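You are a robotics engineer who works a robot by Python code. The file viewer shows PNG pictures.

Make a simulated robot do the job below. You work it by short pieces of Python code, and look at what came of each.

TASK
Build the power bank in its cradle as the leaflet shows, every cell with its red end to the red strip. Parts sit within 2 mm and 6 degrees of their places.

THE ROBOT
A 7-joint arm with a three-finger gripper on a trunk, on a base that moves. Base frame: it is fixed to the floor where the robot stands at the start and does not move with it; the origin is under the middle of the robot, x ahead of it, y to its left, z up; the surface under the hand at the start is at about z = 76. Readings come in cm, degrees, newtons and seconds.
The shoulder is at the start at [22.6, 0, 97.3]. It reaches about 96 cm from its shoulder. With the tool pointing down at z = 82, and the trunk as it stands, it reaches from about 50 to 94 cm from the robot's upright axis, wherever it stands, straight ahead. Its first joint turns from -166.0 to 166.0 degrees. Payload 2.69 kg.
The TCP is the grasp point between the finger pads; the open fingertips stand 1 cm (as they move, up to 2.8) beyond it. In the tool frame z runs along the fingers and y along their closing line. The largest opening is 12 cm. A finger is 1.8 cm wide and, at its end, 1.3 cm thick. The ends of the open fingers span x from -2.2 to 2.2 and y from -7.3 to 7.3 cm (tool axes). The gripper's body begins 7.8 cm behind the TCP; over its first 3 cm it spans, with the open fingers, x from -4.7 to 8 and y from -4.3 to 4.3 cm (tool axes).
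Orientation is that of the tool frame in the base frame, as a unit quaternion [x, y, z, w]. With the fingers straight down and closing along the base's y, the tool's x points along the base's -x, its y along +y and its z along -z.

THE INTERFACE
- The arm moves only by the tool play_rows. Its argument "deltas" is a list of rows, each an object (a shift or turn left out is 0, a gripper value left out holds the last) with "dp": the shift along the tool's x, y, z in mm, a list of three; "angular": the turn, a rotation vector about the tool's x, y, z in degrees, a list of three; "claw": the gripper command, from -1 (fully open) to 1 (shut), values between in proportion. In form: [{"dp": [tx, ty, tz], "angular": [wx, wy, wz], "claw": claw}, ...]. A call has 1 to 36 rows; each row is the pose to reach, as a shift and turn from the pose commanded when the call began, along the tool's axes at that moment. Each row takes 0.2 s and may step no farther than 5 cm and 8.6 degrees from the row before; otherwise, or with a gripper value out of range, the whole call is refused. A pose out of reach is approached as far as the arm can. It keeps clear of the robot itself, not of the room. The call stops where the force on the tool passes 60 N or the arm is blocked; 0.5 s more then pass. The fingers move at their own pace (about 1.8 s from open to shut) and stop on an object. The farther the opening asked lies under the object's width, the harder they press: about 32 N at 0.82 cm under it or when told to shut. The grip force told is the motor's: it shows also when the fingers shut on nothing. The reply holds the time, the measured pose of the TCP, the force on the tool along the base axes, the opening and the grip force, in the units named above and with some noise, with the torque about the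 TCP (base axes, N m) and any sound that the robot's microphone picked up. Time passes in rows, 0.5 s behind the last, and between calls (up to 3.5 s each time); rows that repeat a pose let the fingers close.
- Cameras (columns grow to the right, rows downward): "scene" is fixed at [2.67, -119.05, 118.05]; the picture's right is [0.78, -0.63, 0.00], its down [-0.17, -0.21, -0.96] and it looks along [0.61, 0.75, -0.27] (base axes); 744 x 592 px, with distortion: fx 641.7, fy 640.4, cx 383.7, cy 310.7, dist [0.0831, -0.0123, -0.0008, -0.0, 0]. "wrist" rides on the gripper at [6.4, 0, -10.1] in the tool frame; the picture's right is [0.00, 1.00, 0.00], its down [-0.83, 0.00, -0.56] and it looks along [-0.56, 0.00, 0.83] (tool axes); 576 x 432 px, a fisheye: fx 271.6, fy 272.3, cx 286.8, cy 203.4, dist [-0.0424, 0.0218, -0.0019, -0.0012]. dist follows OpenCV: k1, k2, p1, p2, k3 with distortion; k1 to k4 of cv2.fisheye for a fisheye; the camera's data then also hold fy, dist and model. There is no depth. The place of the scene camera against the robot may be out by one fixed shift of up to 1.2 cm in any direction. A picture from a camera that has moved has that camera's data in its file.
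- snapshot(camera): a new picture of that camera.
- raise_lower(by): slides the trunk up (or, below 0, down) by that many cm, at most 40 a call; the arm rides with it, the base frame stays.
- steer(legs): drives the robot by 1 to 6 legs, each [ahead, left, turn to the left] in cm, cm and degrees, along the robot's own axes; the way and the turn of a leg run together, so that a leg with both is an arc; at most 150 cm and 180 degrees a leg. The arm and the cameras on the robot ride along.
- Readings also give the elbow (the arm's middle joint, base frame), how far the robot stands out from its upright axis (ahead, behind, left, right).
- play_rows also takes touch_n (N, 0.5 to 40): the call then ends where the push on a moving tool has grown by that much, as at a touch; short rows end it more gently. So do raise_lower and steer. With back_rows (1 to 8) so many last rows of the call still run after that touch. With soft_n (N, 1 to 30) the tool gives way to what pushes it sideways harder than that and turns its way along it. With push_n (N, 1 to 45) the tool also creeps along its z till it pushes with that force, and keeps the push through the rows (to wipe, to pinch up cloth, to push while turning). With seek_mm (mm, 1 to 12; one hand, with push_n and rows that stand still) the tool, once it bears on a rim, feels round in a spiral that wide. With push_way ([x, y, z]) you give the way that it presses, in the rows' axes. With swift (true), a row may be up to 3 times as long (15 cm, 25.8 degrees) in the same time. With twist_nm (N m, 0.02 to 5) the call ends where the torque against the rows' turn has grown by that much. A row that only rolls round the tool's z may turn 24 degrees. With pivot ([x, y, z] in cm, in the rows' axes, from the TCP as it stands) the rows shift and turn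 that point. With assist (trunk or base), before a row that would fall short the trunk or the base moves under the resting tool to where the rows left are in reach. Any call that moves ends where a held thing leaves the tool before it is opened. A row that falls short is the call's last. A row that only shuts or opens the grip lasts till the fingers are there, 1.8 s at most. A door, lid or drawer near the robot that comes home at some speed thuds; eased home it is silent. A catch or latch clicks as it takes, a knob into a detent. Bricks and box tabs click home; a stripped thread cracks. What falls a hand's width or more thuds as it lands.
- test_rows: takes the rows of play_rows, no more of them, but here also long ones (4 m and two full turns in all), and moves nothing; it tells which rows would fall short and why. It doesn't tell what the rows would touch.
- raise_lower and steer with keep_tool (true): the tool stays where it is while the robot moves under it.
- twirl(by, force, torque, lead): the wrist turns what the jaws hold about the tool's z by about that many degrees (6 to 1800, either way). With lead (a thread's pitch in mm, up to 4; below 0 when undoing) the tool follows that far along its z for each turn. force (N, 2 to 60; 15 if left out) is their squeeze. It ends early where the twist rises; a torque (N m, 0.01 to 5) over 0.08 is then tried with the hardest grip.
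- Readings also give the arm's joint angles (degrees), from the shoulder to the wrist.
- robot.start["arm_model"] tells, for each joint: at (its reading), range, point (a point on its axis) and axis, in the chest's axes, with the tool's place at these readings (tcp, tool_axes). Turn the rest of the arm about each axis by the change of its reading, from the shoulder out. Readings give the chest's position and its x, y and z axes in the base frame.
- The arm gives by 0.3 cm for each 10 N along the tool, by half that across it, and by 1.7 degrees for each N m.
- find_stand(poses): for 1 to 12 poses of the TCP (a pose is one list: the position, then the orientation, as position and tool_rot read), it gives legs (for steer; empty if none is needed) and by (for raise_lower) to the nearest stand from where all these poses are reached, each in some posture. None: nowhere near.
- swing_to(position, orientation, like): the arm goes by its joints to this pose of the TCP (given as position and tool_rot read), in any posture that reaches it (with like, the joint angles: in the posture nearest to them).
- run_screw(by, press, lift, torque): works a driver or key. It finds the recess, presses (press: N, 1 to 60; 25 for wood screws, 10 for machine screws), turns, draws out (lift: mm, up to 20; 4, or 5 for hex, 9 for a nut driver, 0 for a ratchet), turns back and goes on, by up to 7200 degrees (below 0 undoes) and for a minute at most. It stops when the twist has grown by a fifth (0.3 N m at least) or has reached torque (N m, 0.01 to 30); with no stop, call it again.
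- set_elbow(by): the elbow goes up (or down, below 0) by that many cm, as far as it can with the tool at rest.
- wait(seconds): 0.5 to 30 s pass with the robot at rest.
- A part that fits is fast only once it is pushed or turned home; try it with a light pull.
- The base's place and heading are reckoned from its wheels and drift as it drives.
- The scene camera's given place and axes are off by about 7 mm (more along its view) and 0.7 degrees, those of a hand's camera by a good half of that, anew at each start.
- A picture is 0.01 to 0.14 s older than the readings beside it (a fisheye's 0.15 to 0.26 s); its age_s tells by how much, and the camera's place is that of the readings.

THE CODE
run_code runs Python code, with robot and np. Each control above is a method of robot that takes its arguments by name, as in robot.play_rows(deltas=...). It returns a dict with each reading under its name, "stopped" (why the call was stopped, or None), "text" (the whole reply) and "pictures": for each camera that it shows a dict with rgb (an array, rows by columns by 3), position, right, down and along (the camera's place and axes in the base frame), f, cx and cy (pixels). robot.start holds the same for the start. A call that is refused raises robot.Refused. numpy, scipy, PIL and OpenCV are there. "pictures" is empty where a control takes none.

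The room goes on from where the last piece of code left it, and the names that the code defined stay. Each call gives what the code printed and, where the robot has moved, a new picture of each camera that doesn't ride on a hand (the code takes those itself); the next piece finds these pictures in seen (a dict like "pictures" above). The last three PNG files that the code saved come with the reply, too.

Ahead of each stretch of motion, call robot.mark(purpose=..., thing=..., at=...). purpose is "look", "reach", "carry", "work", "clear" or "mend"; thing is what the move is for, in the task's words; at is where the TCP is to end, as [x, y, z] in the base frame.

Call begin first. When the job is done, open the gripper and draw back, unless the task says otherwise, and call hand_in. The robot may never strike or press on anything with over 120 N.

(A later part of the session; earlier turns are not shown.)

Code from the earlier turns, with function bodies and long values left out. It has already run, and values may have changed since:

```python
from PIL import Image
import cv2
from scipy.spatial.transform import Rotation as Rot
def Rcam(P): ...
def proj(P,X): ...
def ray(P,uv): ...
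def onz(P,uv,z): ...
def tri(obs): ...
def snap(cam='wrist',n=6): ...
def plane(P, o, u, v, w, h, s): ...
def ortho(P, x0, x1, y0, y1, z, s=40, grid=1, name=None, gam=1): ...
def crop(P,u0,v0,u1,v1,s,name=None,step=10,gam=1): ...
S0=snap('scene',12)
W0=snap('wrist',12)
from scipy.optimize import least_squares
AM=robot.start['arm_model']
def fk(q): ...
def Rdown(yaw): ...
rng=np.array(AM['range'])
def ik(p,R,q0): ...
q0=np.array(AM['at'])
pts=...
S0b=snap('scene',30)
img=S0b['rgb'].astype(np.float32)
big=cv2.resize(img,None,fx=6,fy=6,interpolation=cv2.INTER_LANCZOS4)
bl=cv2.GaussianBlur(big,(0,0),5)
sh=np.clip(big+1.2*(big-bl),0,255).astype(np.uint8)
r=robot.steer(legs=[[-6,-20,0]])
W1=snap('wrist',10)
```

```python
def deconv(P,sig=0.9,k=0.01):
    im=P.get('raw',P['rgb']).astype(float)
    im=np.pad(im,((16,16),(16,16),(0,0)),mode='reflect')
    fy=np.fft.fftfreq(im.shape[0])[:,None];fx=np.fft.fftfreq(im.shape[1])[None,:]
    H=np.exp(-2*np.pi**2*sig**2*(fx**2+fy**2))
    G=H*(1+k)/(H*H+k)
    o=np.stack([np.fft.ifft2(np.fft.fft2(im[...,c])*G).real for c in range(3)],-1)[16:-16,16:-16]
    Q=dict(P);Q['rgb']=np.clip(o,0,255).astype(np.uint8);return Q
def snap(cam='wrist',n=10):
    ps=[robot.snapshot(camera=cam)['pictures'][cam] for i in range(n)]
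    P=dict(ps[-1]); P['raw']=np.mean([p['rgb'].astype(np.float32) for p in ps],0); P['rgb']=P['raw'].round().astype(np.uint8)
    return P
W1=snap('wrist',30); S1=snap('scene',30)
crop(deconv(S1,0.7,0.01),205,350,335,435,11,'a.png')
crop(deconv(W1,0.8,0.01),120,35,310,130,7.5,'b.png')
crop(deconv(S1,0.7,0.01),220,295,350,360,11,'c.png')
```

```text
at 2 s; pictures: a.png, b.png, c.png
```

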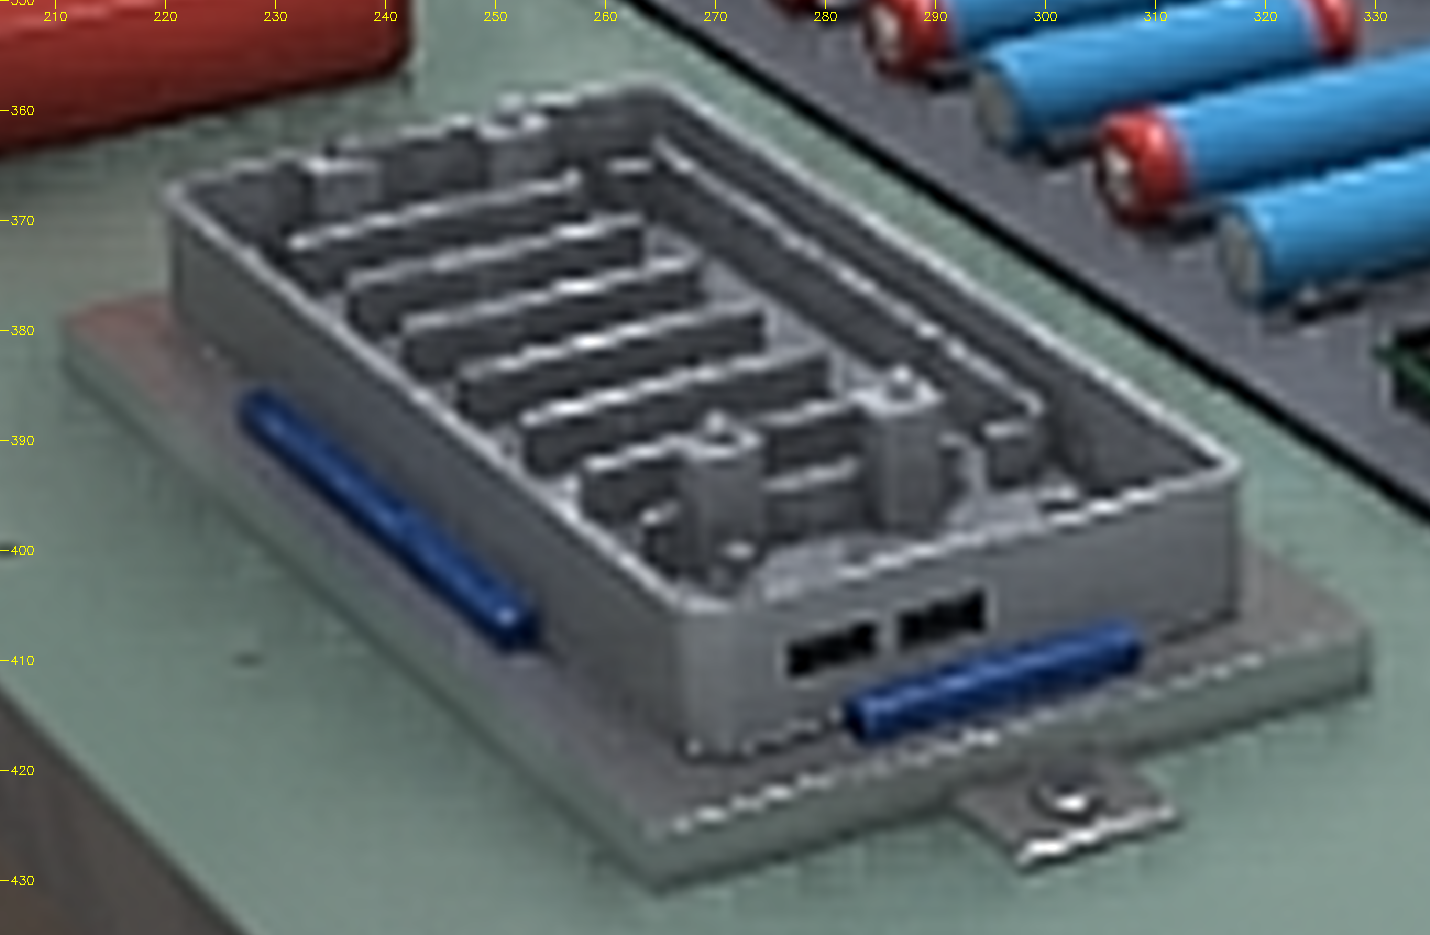

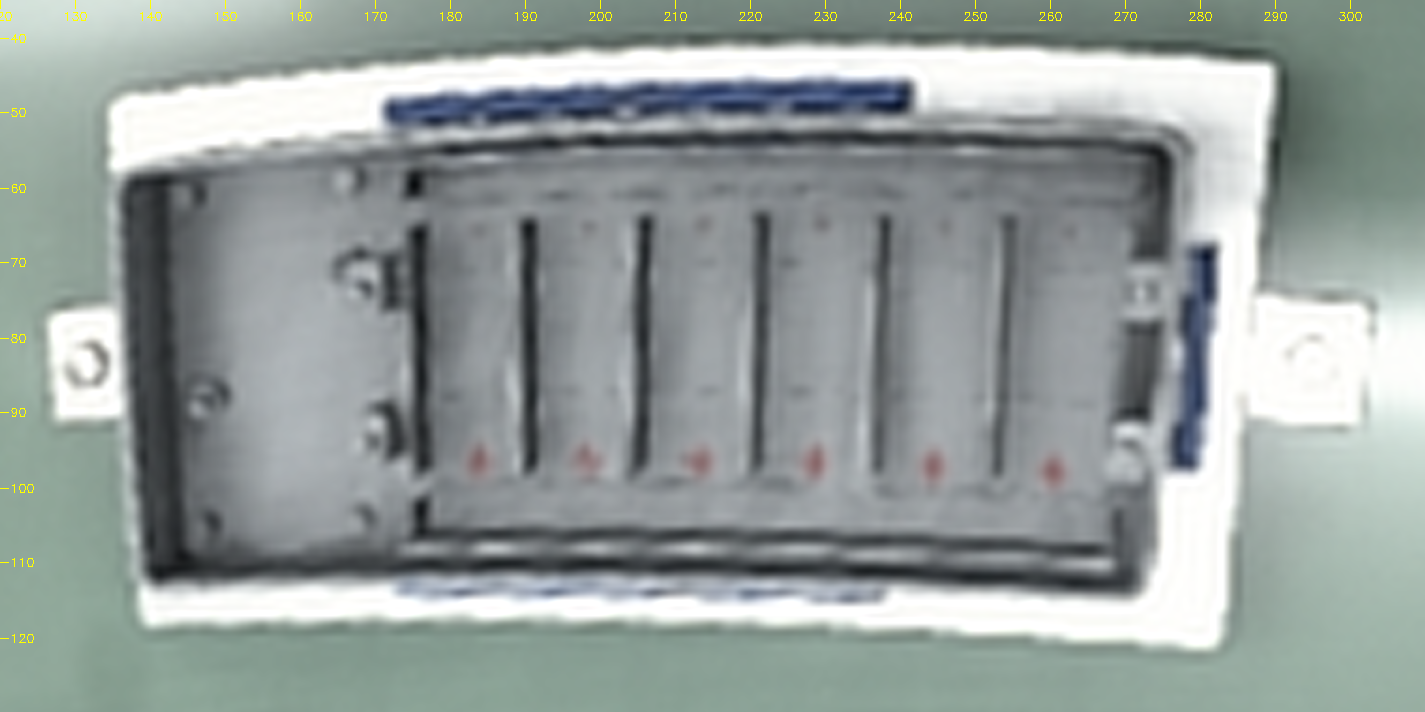

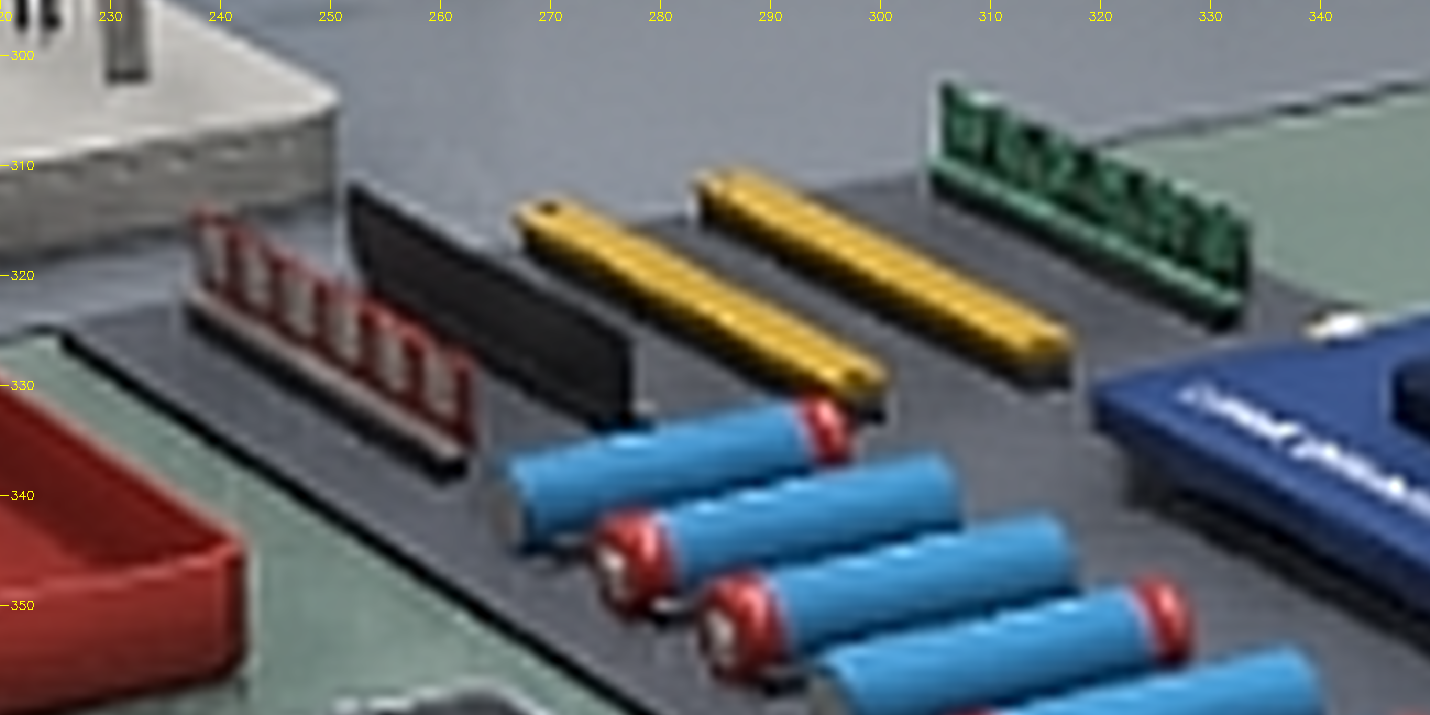

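```python
S1d=deconv(S1,0.7,0.01); W1d=deconv(W1,0.8,0.01); W0d=deconv(W0,0.8,0.015)
crop(S1d,320,345,490,430,8.5,'a.png')
crop(W0d,200,95,360,245,7,'b.png')
crop(W1d,100,125,260,255,8,'c.png')
```

```text
at 2 s; pictures: a.png, b.png, c.png
```

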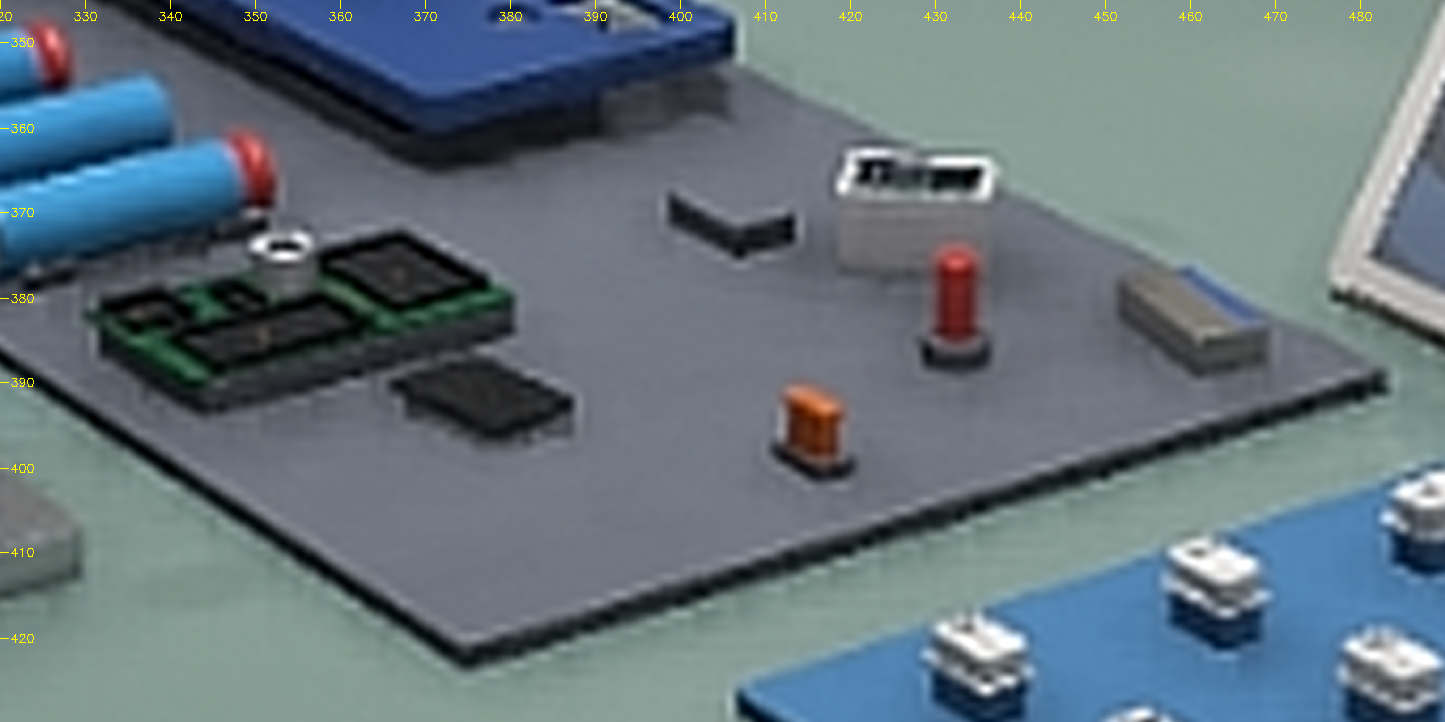

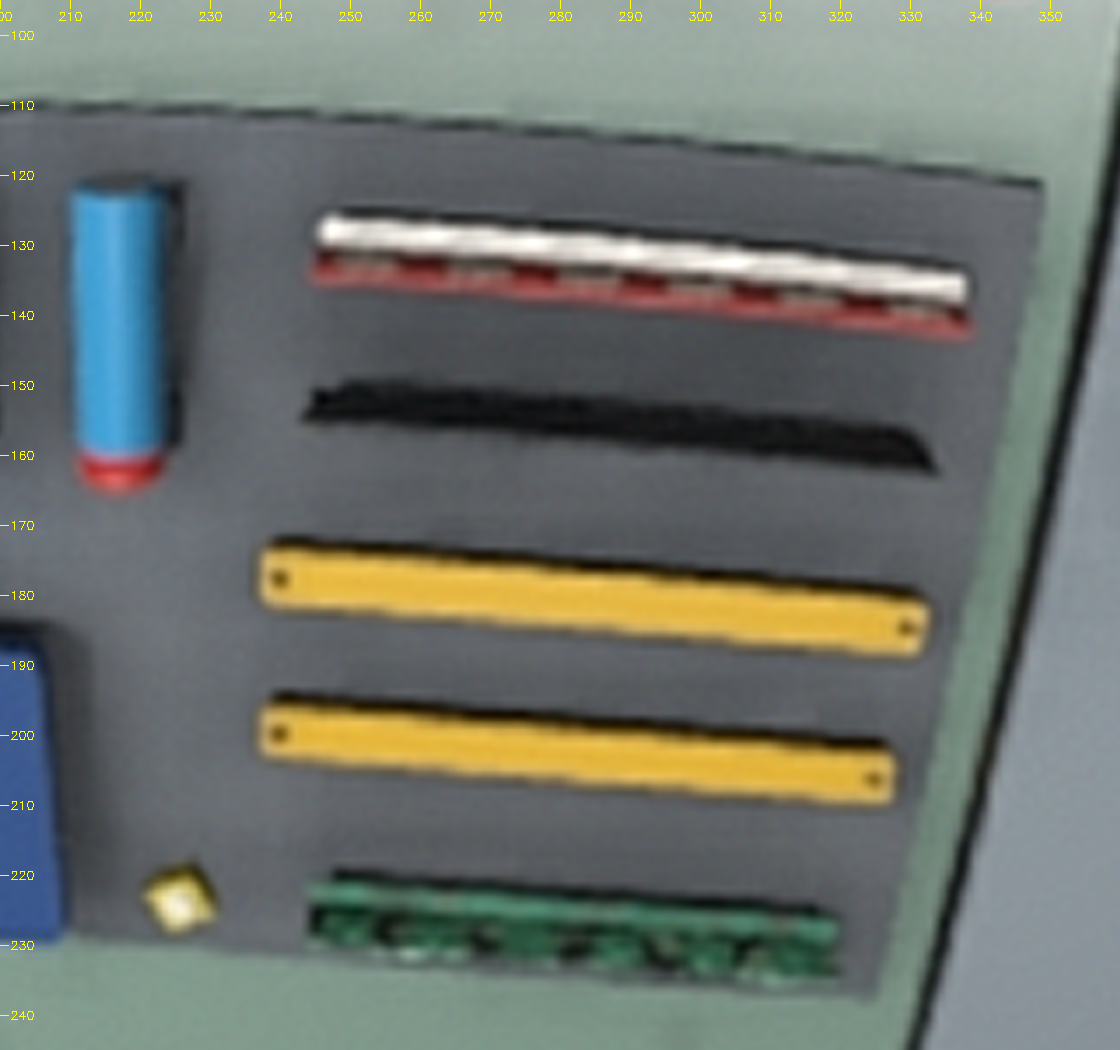

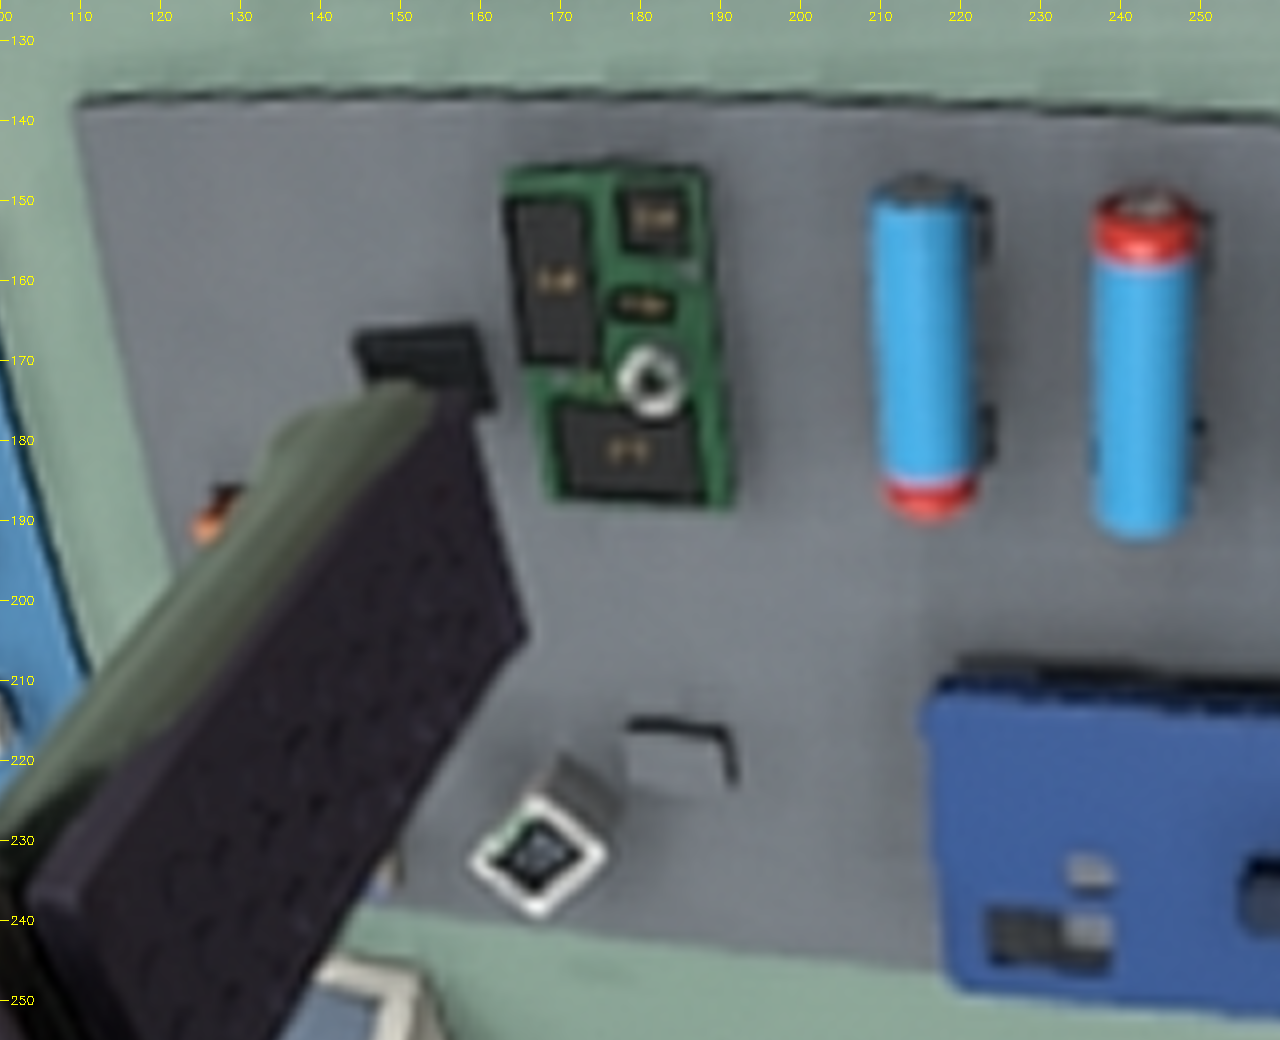

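```python
def cp(u0,v0,s): return lambda X,Y:(u0+X/s,v0+Y/s)
sa=cp(205,350,11); sc=cp(220,295,11); sd=cp(320,345,8.5); w1b=cp(120,35,7.5); w0b=cp(200,95,7); w1c=cp(100,125,8)
C={'cr1':{'S':sa(650,830),'W1':w1b(110,102)},
'cr2':{'S':sa(1365,625),'W1':w1b(145,626)},
'cr3':{'S':sa(62,322),'W1':w1b(1275,65)},
'screw':{'S':sa(1070,795),'W1':w1b(87,365)},
'mat1':{'S':sd(467,648),'W1':w1c(80,106)},
'mat2':{'S':sc(62,333),'W0':w0b(1040,188)},
'tube':{'S':sd(283,247),'W1':w1c(652,382)},
'disp':{'S':sd(918,175),'W1':w1c(540,855)},
'y1a':{'S':sc(548,207),'W0':w0b(908,628)},
'y1b':{'S':sc(858,378),'W0':w0b(279,579)},
'led':{'S':sc(1340,324),'W0':w0b(180,905),'W1':(747/2.2,548/2.2)},
'rtopL':{'S':sc(200,208),'W0':w0b(970,332)},
'rtopR':{'S':sc(470,355),'W0':w0b(314,277)},
'dsock':{'S':sd(398,272),'W1':w1c(630,450)},
'usock':{'S':sd(268,333),'W1':w1c(557,281)},
}
def adj(P,d):
    Q=dict(P); R=Rot.from_rotvec(d[3:]).as_matrix()
    Q['position']=P['position']+d[:3]
    for k in ['right','down','along']: Q[k]=R@P[k]
    return Q
cams={'S':S1,'W0':W0,'W1':W1}
names=list(C)
X0=np.array([tri([(cams[c],uv) for c,uv in C[n].items()])[0] for n in names])
def res(p):
    cs={'S':adj(S1,p[:6]),'W0':adj(W0,p[6:12]),'W1':W1}; X=p[12:].reshape(-1,3); r=[]
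    for n,x in zip(names,X):
        for c,uv in C[n].items(): r+=list((proj(cs[c],x)[0]-uv)/0.5)
    r+=list(p[:3]/1.0)+list(p[3:6]/0.012)+list(p[6:9]/[0.4,0.4,0.1])+list(p[9:12]/[0.001,0.001,0.006])
    r+=[(X[names.index('mat1'),2]-X[names.index('mat2'),2])/0.05,(X[0,2]-X[1,2])/0.05,(X[0,2]-X[2,2])/0.05]
    return np.array(r)
sol=least_squares(res,np.r_[np.zeros(12),X0.ravel()])
print(sol.x[:12].round(3),np.sqrt(np.mean(sol.fun**2)))
for n,x in zip(names,sol.x[12:].reshape(-1,3)): print(n,x.round(2))
Sc=adj(S1,sol.x[:6]); W0c=adj(W0,sol.x[6:12])
def height(P,uvb,uvt,zb):
    b=onz(P,uvb,zb)[0]; d=ray(P,uvt)[0]; t=np.linalg.norm((b-P['position'])[:2])/np.linalg.norm(d[:2]); return (P['position']+t*d)[2]
zc=sol.x[14]
print('wall top',height(Sc,sa(1238,612),sa(1238,462),zc), height(Sc,sa(700,752),sa(700,606),zc))
```

```text
[ 0.538 -0.37   0.314 -0.     0.013 -0.003 -0.085 -0.099 -0.002 -0.
  0.    -0.001] 0.34454826920853676
cr1 [ 42.83 -43.71  77.45]
cr2 [ 53.53 -44.53  77.46]
cr3 [ 44.78 -21.94  77.43]
screw [ 48.09 -45.35  76.89]
mat1 [ 56.42 -51.87  76.82]
mat2 [61.38  6.32 76.83]
tube [ 62.62 -38.43  78.58]
disp [ 74.41 -44.01  78.71]
y1a [71.    4.09 78.1 ]
y1b [69.91 -9.44 77.93]
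led [ 78.75 -12.74  77.96]
rtopL [63.63  4.57 79.41]
rtopR [62.56 -7.97 79.53]
dsock [ 64.52 -39.58  77.87]
usock [ 60.74 -40.4   77.87]
wall top 79.69382706283204 79.54368760840552
at 2 s; pictures: none, as the robot has not moved
```

```python
from scipy.spatial.transform import Slerp
from scipy.interpolate import CubicSpline
class St: pass
st=St(); st.p=np.array([51.33,-22.33,103.28]); st.R=Rdown(-0.15); st.claw=-1; st.log=[]
def cl(w): return float(np.clip(1-w/6.,-1,1))
def yawof(R): return np.degrees(np.arctan2(-R[1,0],-R[0,0]))
def rows_of(poses):
    out=[]
    for p,R,c in poses:
        d={'dp':[float(v) for v in st.R.T@(np.array(p)-st.p)*10],'angular':[float(v) for v in Rot.from_matrix(st.R.T@R).as_rotvec(degrees=True)]}
        if c is not None: d['claw']=float(c)
        out.append(d)
    return out
def brief(r):
    R=Rot.from_quat(r['tool_rot']).as_matrix()
    print('t',r['time'],'pos',r['position'],'yaw %.1f'%yawof(R),'z',R[:,2].round(3),'F',r['force'],'T',r['wrist_torque'],'w',r['gripper_width'],r['gripper_force'],'q',r['joint angles'],'STOP' ,r['stopped'])
    keys=('time','position','tool_rot','force','wrist_torque','gripper_','joint angles','elbow','trunk travel','robot x','stands out','chest ')
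    ex=[l for l in r['text'].split('\n') if not l.startswith(keys)]
    if ex: print('   ',' | '.join(ex))
def play(poses,**kw):
    r=robot.play_rows(deltas=rows_of(poses),**kw); brief(r)
    for p,R,c in poses:
        if c is not None: st.claw=c
    if r['stopped'] or 'push_n' in kw or 'soft_n' in kw:
        st.p=np.array(r['position'],float); st.R=poses[-1][1]
    else: st.p=np.array(poses[-1][0],float); st.R=poses[-1][1]
    st.r=r; st.log.append((st.p.copy(),st.R.copy(),r['position'],r['tool_rot'],r['stopped']))
    return r
def path(way,yaw=None,w=None,v=18.,wv=38.,R1=None,rot_span=(0,1),w_at=0.0,nmin=2,blend=2.0):
    """smooth path through way points (corners rounded), yaw interpolated (unwrapped, deg)"""
    pts=np.array([st.p]+[np.array(x,float) for x in way])
    dense=[pts[0]]
    for i in range(1,len(pts)-1):
        a,b,c=pts[i-1],pts[i],pts[i+1]; la=np.linalg.norm(b-a);lc=np.linalg.norm(c-b)
        ra=min(blend,la*0.5);rc=min(blend,lc*0.5)
        p0=b+(a-b)/max(la,1e-9)*ra;p2=b+(c-b)/max(lc,1e-9)*rc
        for t in np.linspace(0,1,9): dense.append((1-t)**2*p0+2*t*(1-t)*b+t*t*p2)
    dense.append(pts[-1]);dense=np.array(dense)
    s=np.r_[0,np.cumsum(np.linalg.norm(np.diff(dense,axis=0),axis=1)+1e-9)];L=s[-1]
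    y0=yawof(st.R); y0=y0+360 if y0<-120 else y0
    if yaw is None: yaw=y0
    Rt0=Rdown(y0).T@st.R; Rt1=np.eye(3) if R1 is None else Rdown(yaw).T@R1
    sl=Slerp([0,1],Rot.from_matrix([Rt0,Rt1])); tilt=np.degrees(Rot.from_matrix(Rt0.T@Rt1).magnitude())
    ang=np.hypot(abs(yaw-y0),tilt)
    T=max(L/v,ang/wv/(rot_span[1]-rot_span[0]))
    n=min(36,max(nmin,int(np.ceil(T/0.2/0.8))))
    def ease(t,a=0.2):
        return (t*t/(2*a) if t<a else (1-a-(1-t)**2/(2*a) if t>1-a else t-a/2))/(1-a)
    out=[]
    for i in range(1,n+1):
        u=ease(i/n); p=np.array([np.interp(u*L,s,dense[:,k]) for k in range(3)])
        g=float(np.clip((u-rot_span[0])/(rot_span[1]-rot_span[0]),0,1))
        out.append((p,Rdown(y0+g*(yaw-y0))@sl(g).as_matrix(),cl(w) if (w is not None and u>=w_at) else None))
    return out
TY=-4.95
ps=path([(61.5,-4.5,92),(63.05,-1.7,86.0)],yaw=90+TY,w=2.0,blend=5)
print(len(ps)); print(robot.test_rows(deltas=rows_of(ps))['text'])
robot.mark(purpose='reach',thing='red strip',at=[63.05,-1.7,81.7])
r=play(ps)
W2=snap('wrist',20); S2=snap('scene',10)
print(W2['position'])
crop(deconv(W2,0.8,0.01),0,0,576,432,2.4,'a.png',step=50)
```

```text
15
every row is in reach
t 5.6 pos [63.02, -1.87, 85.84] yaw 84.9 z [ 0.001 -0.004 -1.   ] F [0.0, 0.0, 0.3] T [0.01, -0.04, -0.01] w 2.02 0.0 q [-73.4, 102.3, 82.3, 100.7, 76.3, 94.9, 65.9] STOP None
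    joints allow a turn about the tool's z of: [100.0, -160.0]
[62.62 -8.26 96.07]
at 6 s; pictures: scene, a.png
```

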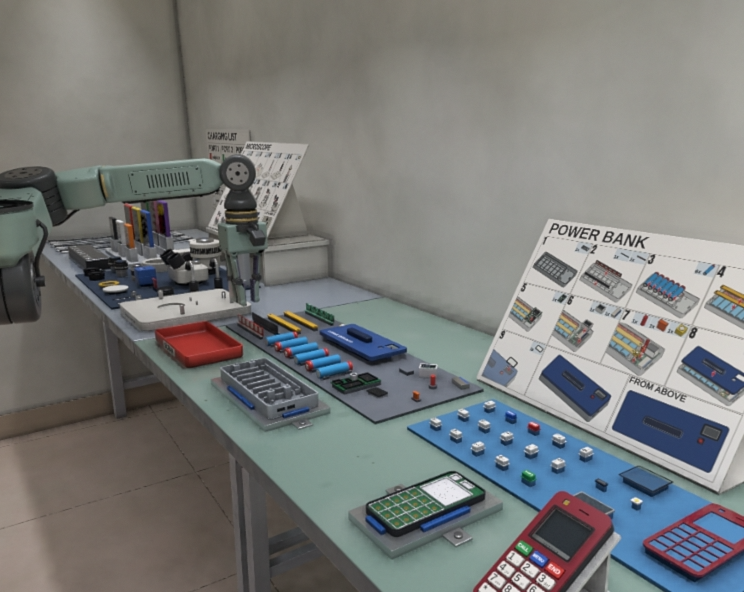

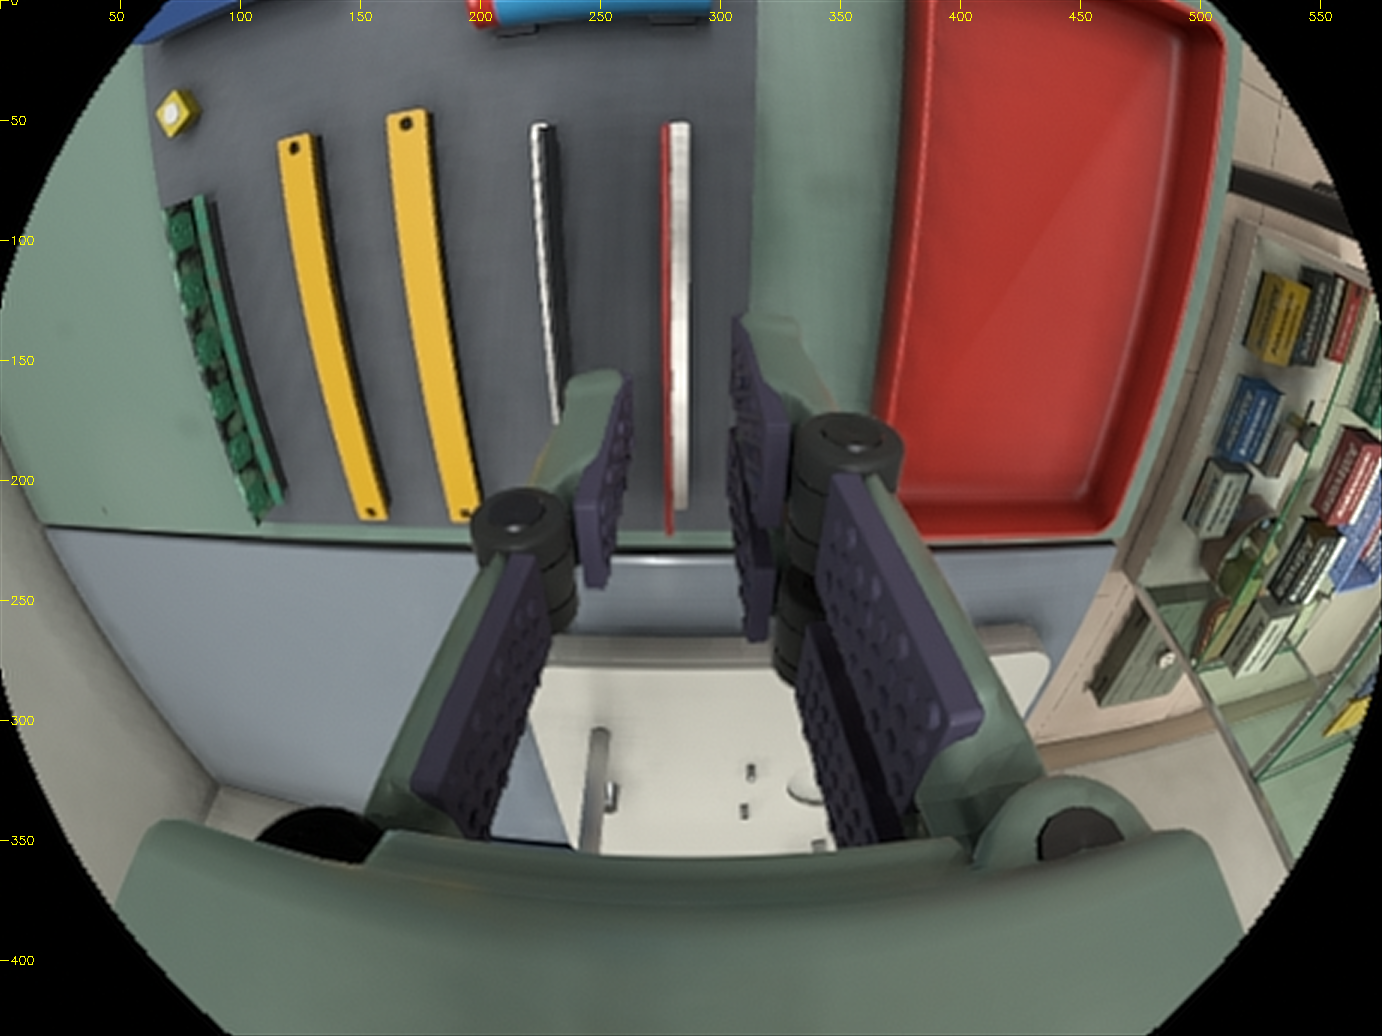

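```python
W2d=deconv(W2,0.7,0.01)
crop(W2d,215,115,365,280,7,'a.png',gam=0.7)
crop(W2d,150,30,300,80,9,'b.png')
crop(deconv(S2,0.7,0.015),205,220,295,345,9,'c.png',gam=0.8)
```

```text
at 6 s; pictures: a.png, b.png, c.png
```

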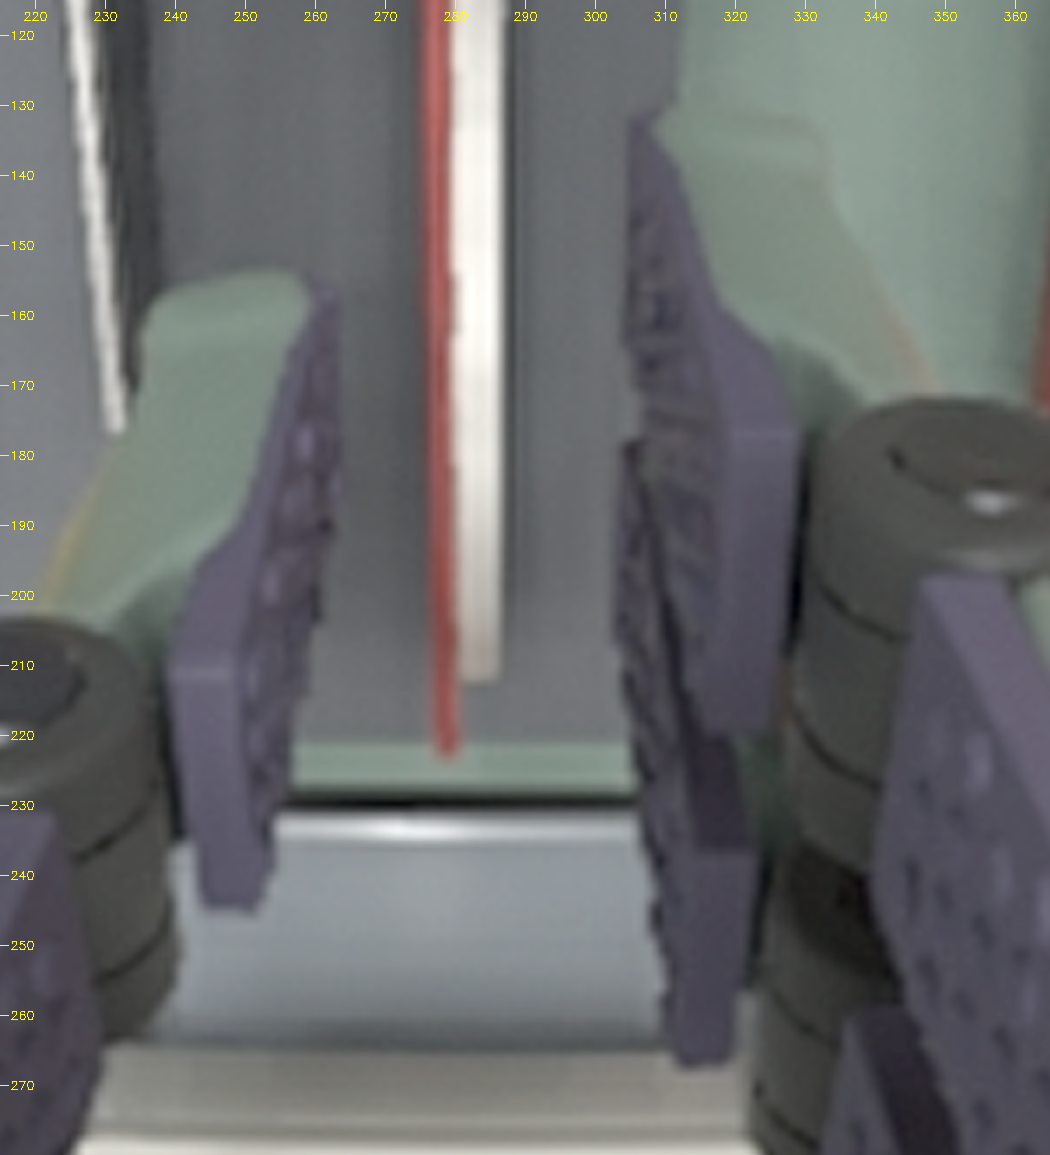

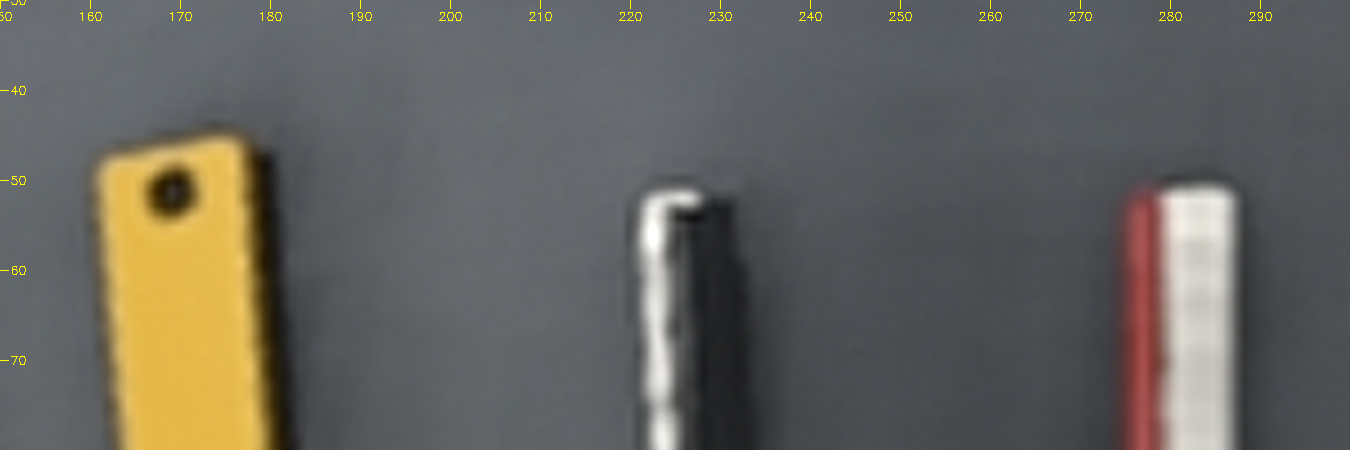

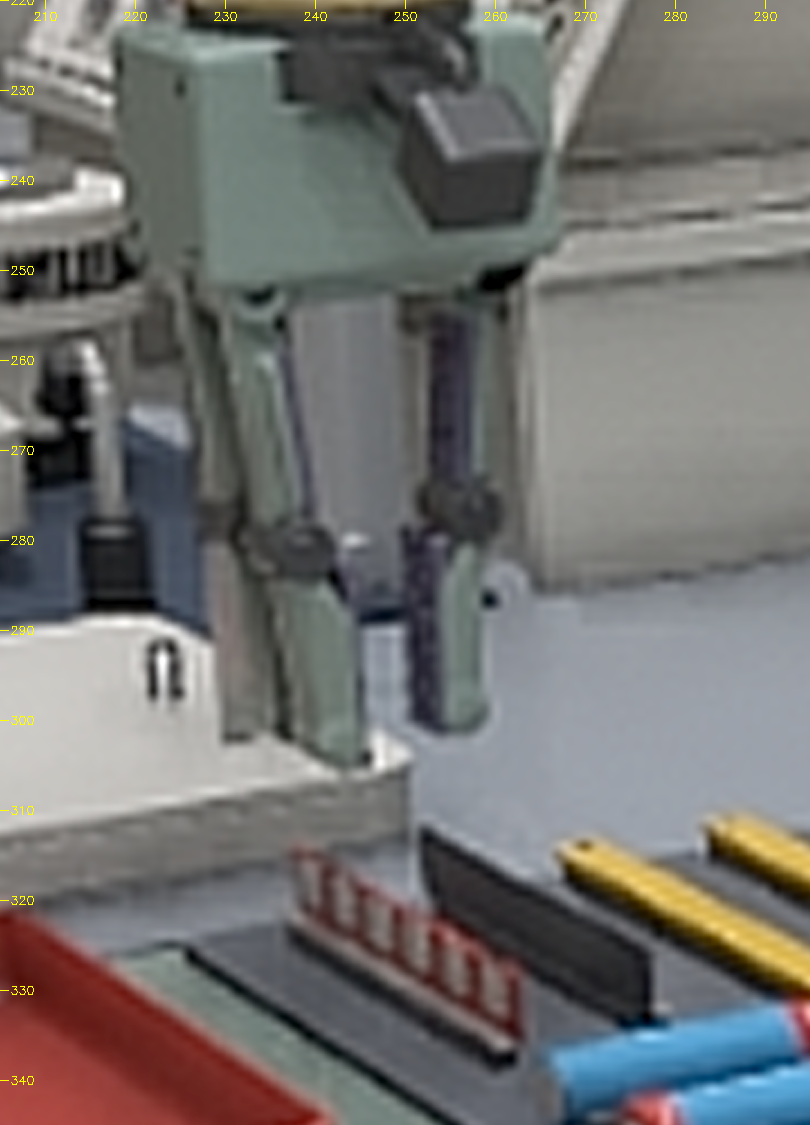

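```python
crop(W1d,90,160,180,280,8,'a.png',gam=0.55)
crop(W1d,385,140,490,300,6.5,'b.png',gam=0.55)
```

```text
at 6 s; pictures: a.png, b.png
```

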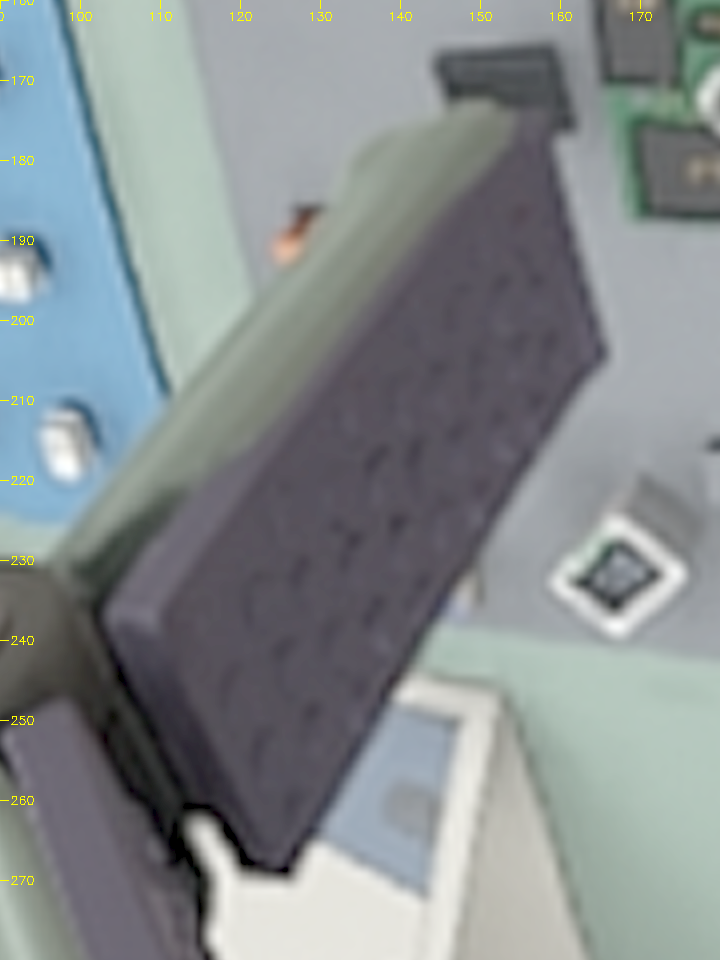

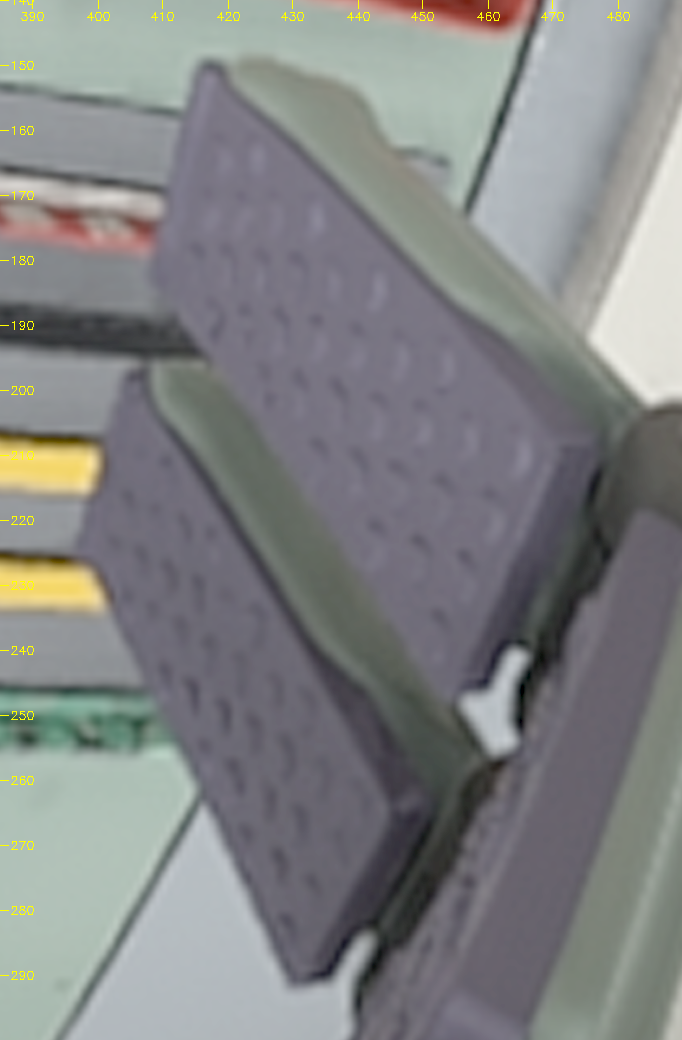

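```python
def toolcam(m):
    P={k:W2[k] for k in ['f','fy','cx','cy','dist','model']}
    P.update(position=np.array([6.45,0,-10.15]),right=np.array([0,1.,0]),down=np.array([-0.83,0,-0.5578]),along=np.array([-0.5578,0,0.83]))
    return adj(P,m)
def worldcam(m,p,R,img=None):
    T=toolcam(m); Q=dict(T); Q['position']=p+R@T['position']
    for k in ['right','down','along']: Q[k]=R@T[k]
    if img is not None: Q['rgb']=img['rgb']; Q['raw']=img.get('raw',img['rgb'])
    return Q
def toolpose_from_cam(P):
    T=toolcam(np.zeros(6)); R=Rcam(P).T@Rcam(T); return P['position']-R@T['position'],R
fa=cp(90,160,8); fb=cp(385,140,6.5); fc=cp(215,115,7)
# (finger centre x, side(+1 near cam), y sign, tip?, view, uv)
FP=[(0,1,-1,1,0,fa(549,112)),(0,-1,-1,1,0,fa(607,355)),(0,1,-1,0,0,fa(160,622)),(0,-1,-1,0,0,fa(290,875)),
(1,1,1,1,0,fb(198,63)),(1,-1,1,1,0,fb(150,272)),(1,1,1,0,0,fb(556,442)),(1,-1,1,0,0,fb(452,700)),
(-1,1,1,1,0,fb(126,372)),(-1,-1,1,1,0,fb(76,550)),(-1,1,1,0,0,fb(393,812)),(-1,-1,1,0,0,fb(295,982)),
(0,1,-1,1,1,fc(338,288)),(0,1,-1,0,1,fc(240,672)),(0,-1,-1,0,1,fc(262,910)),
(1,1,1,1,1,fc(630,115)),(1,-1,1,1,1,fc(625,350)),(1,1,1,0,1,fc(733,433)),
(-1,1,1,1,1,fc(622,440)),(-1,-1,1,1,1,fc(615,625)),(-1,1,1,0,1,fc(705,850)),(-1,-1,1,0,1,fc(677,1066))]
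def fres(m,g):
    zt2,L,hw,cx,dy=g; T=toolcam(m); r=[]
    for f,s,ys,tip,v,uv in FP:
        X=[f*cx+s*hw,ys*([5.99,1.01][v]+dy),[1.0,zt2][v]-(0 if tip else L)]
        r+=list(proj(T,X)[0]-uv)
    return np.array(r)
sol=least_squares(lambda p:np.r_[fres(p[:6],p[6:])/0.7,p[:3]/0.4,p[3:6]/0.007],np.r_[np.zeros(6),2.8,4,0.9,1.3,0])
print(sol.x.round(3)); print(fres(sol.x[:6],sol.x[6:]).reshape(-1,2).round(1).T)
J=sol.jac; print(np.sqrt(np.diag(np.linalg.inv(J.T@J))).round(3))
mF=sol.x[:6]; gF=sol.x[6:]
for P in (W0,W1,W2):
    p,R=toolpose_from_cam(P); print(p.round(2),yawof(R).round(2),R[:,2].round(4))
```

```text
[-0.214  0.037  0.238 -0.007  0.016 -0.006  2.839  4.837  0.847  1.277
  0.148]
[[-0.8 -0.9 -0.1 -0.3 -0.4  0.1 -0.6 -1.1  0.1  0.5 -0.2 -0.1 -2.3  1.4
   1.5  2.4  1.9 -1.3  1.7  1.5 -2.  -0.8]
 [ 0.1 -1.  -0.   1.8  0.6  0.1  0.  -0.7 -0.5 -1.1 -0.9  1.3 -0.4 -1.5
   0.3  0.7 -1.7  0.6  0.2  0.5  0.8  0.4]]
[0.034 0.037 0.051 0.002 0.003 0.002 0.026 0.033 0.008 0.01  0.013]
[ 57.23  -2.3  103.24] 0.16 [ 0.e+00 -9.e-04 -1.e+00]
[ 51.3  -22.31 103.33] -0.12 [-6.0e-04 -1.2e-03 -1.0e+00]
[63.17 -1.89 85.89] 85.21 [ 0.0013 -0.0054 -1.    ]
at 6 s; pictures: none, as the robot has not moved
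```

```python
def fres(m,g):
    zt2,L,hw,cx,dyt,dyb=g; T=toolcam(m); r=[]
    for f,s,ys,tip,v,uv in FP:
        X=[f*cx+s*hw,ys*([5.99,1.01][v]+(dyt if tip else dyb)),[1.0,zt2][v]-(0 if tip else L)]
        r+=list(proj(T,X)[0]-uv)
    return np.array(r)
sol=least_squares(lambda p:np.r_[fres(p[:6],p[6:])/0.7,p[:3]/0.4,p[3:6]/0.007],np.r_[np.zeros(6),2.8,4,0.9,1.3,0,0])
print(sol.x.round(3)); print(fres(sol.x[:6],sol.x[6:]).reshape(-1,2).round(1).T)
J=sol.jac; print(np.sqrt(np.diag(np.linalg.inv(J.T@J))).round(3))
mF=sol.x[:6]; gF=sol.x[6:]
crop(W2d,50,25,200,80,9,'a.png')
crop(W2d,95,190,215,235,11,'b.png')
crop(W1d,320,140,420,260,8,'c.png')
```

```text
[-6.700e-02  1.160e-01  5.270e-01 -1.000e-03 -3.000e-03 -2.000e-03
  2.782e+00  4.626e+00  8.530e-01  1.283e+00  2.400e-02  1.960e-01]
[[ 0.1  0.5 -0.3 -0.1 -0.1 -0.1  0.4 -0.6 -0.2 -0.   0.3  0.1  0.1 -0.3
   0.1  0.6  0.2 -0.1  0.1 -0.  -0.9  0.3]
 [ 0.6 -0.4 -0.3  0.9  0.5  0.5  0.4 -0.6  0.1 -0.4 -1.3  0.5 -0.4 -1.4
   0.1  0.1 -1.7  0.8  0.4  1.   0.7  0. ]]
[0.038 0.038 0.059 0.002 0.004 0.002 0.026 0.039 0.008 0.01  0.018 0.014]
at 6 s; pictures: a.png, b.png, c.png
```

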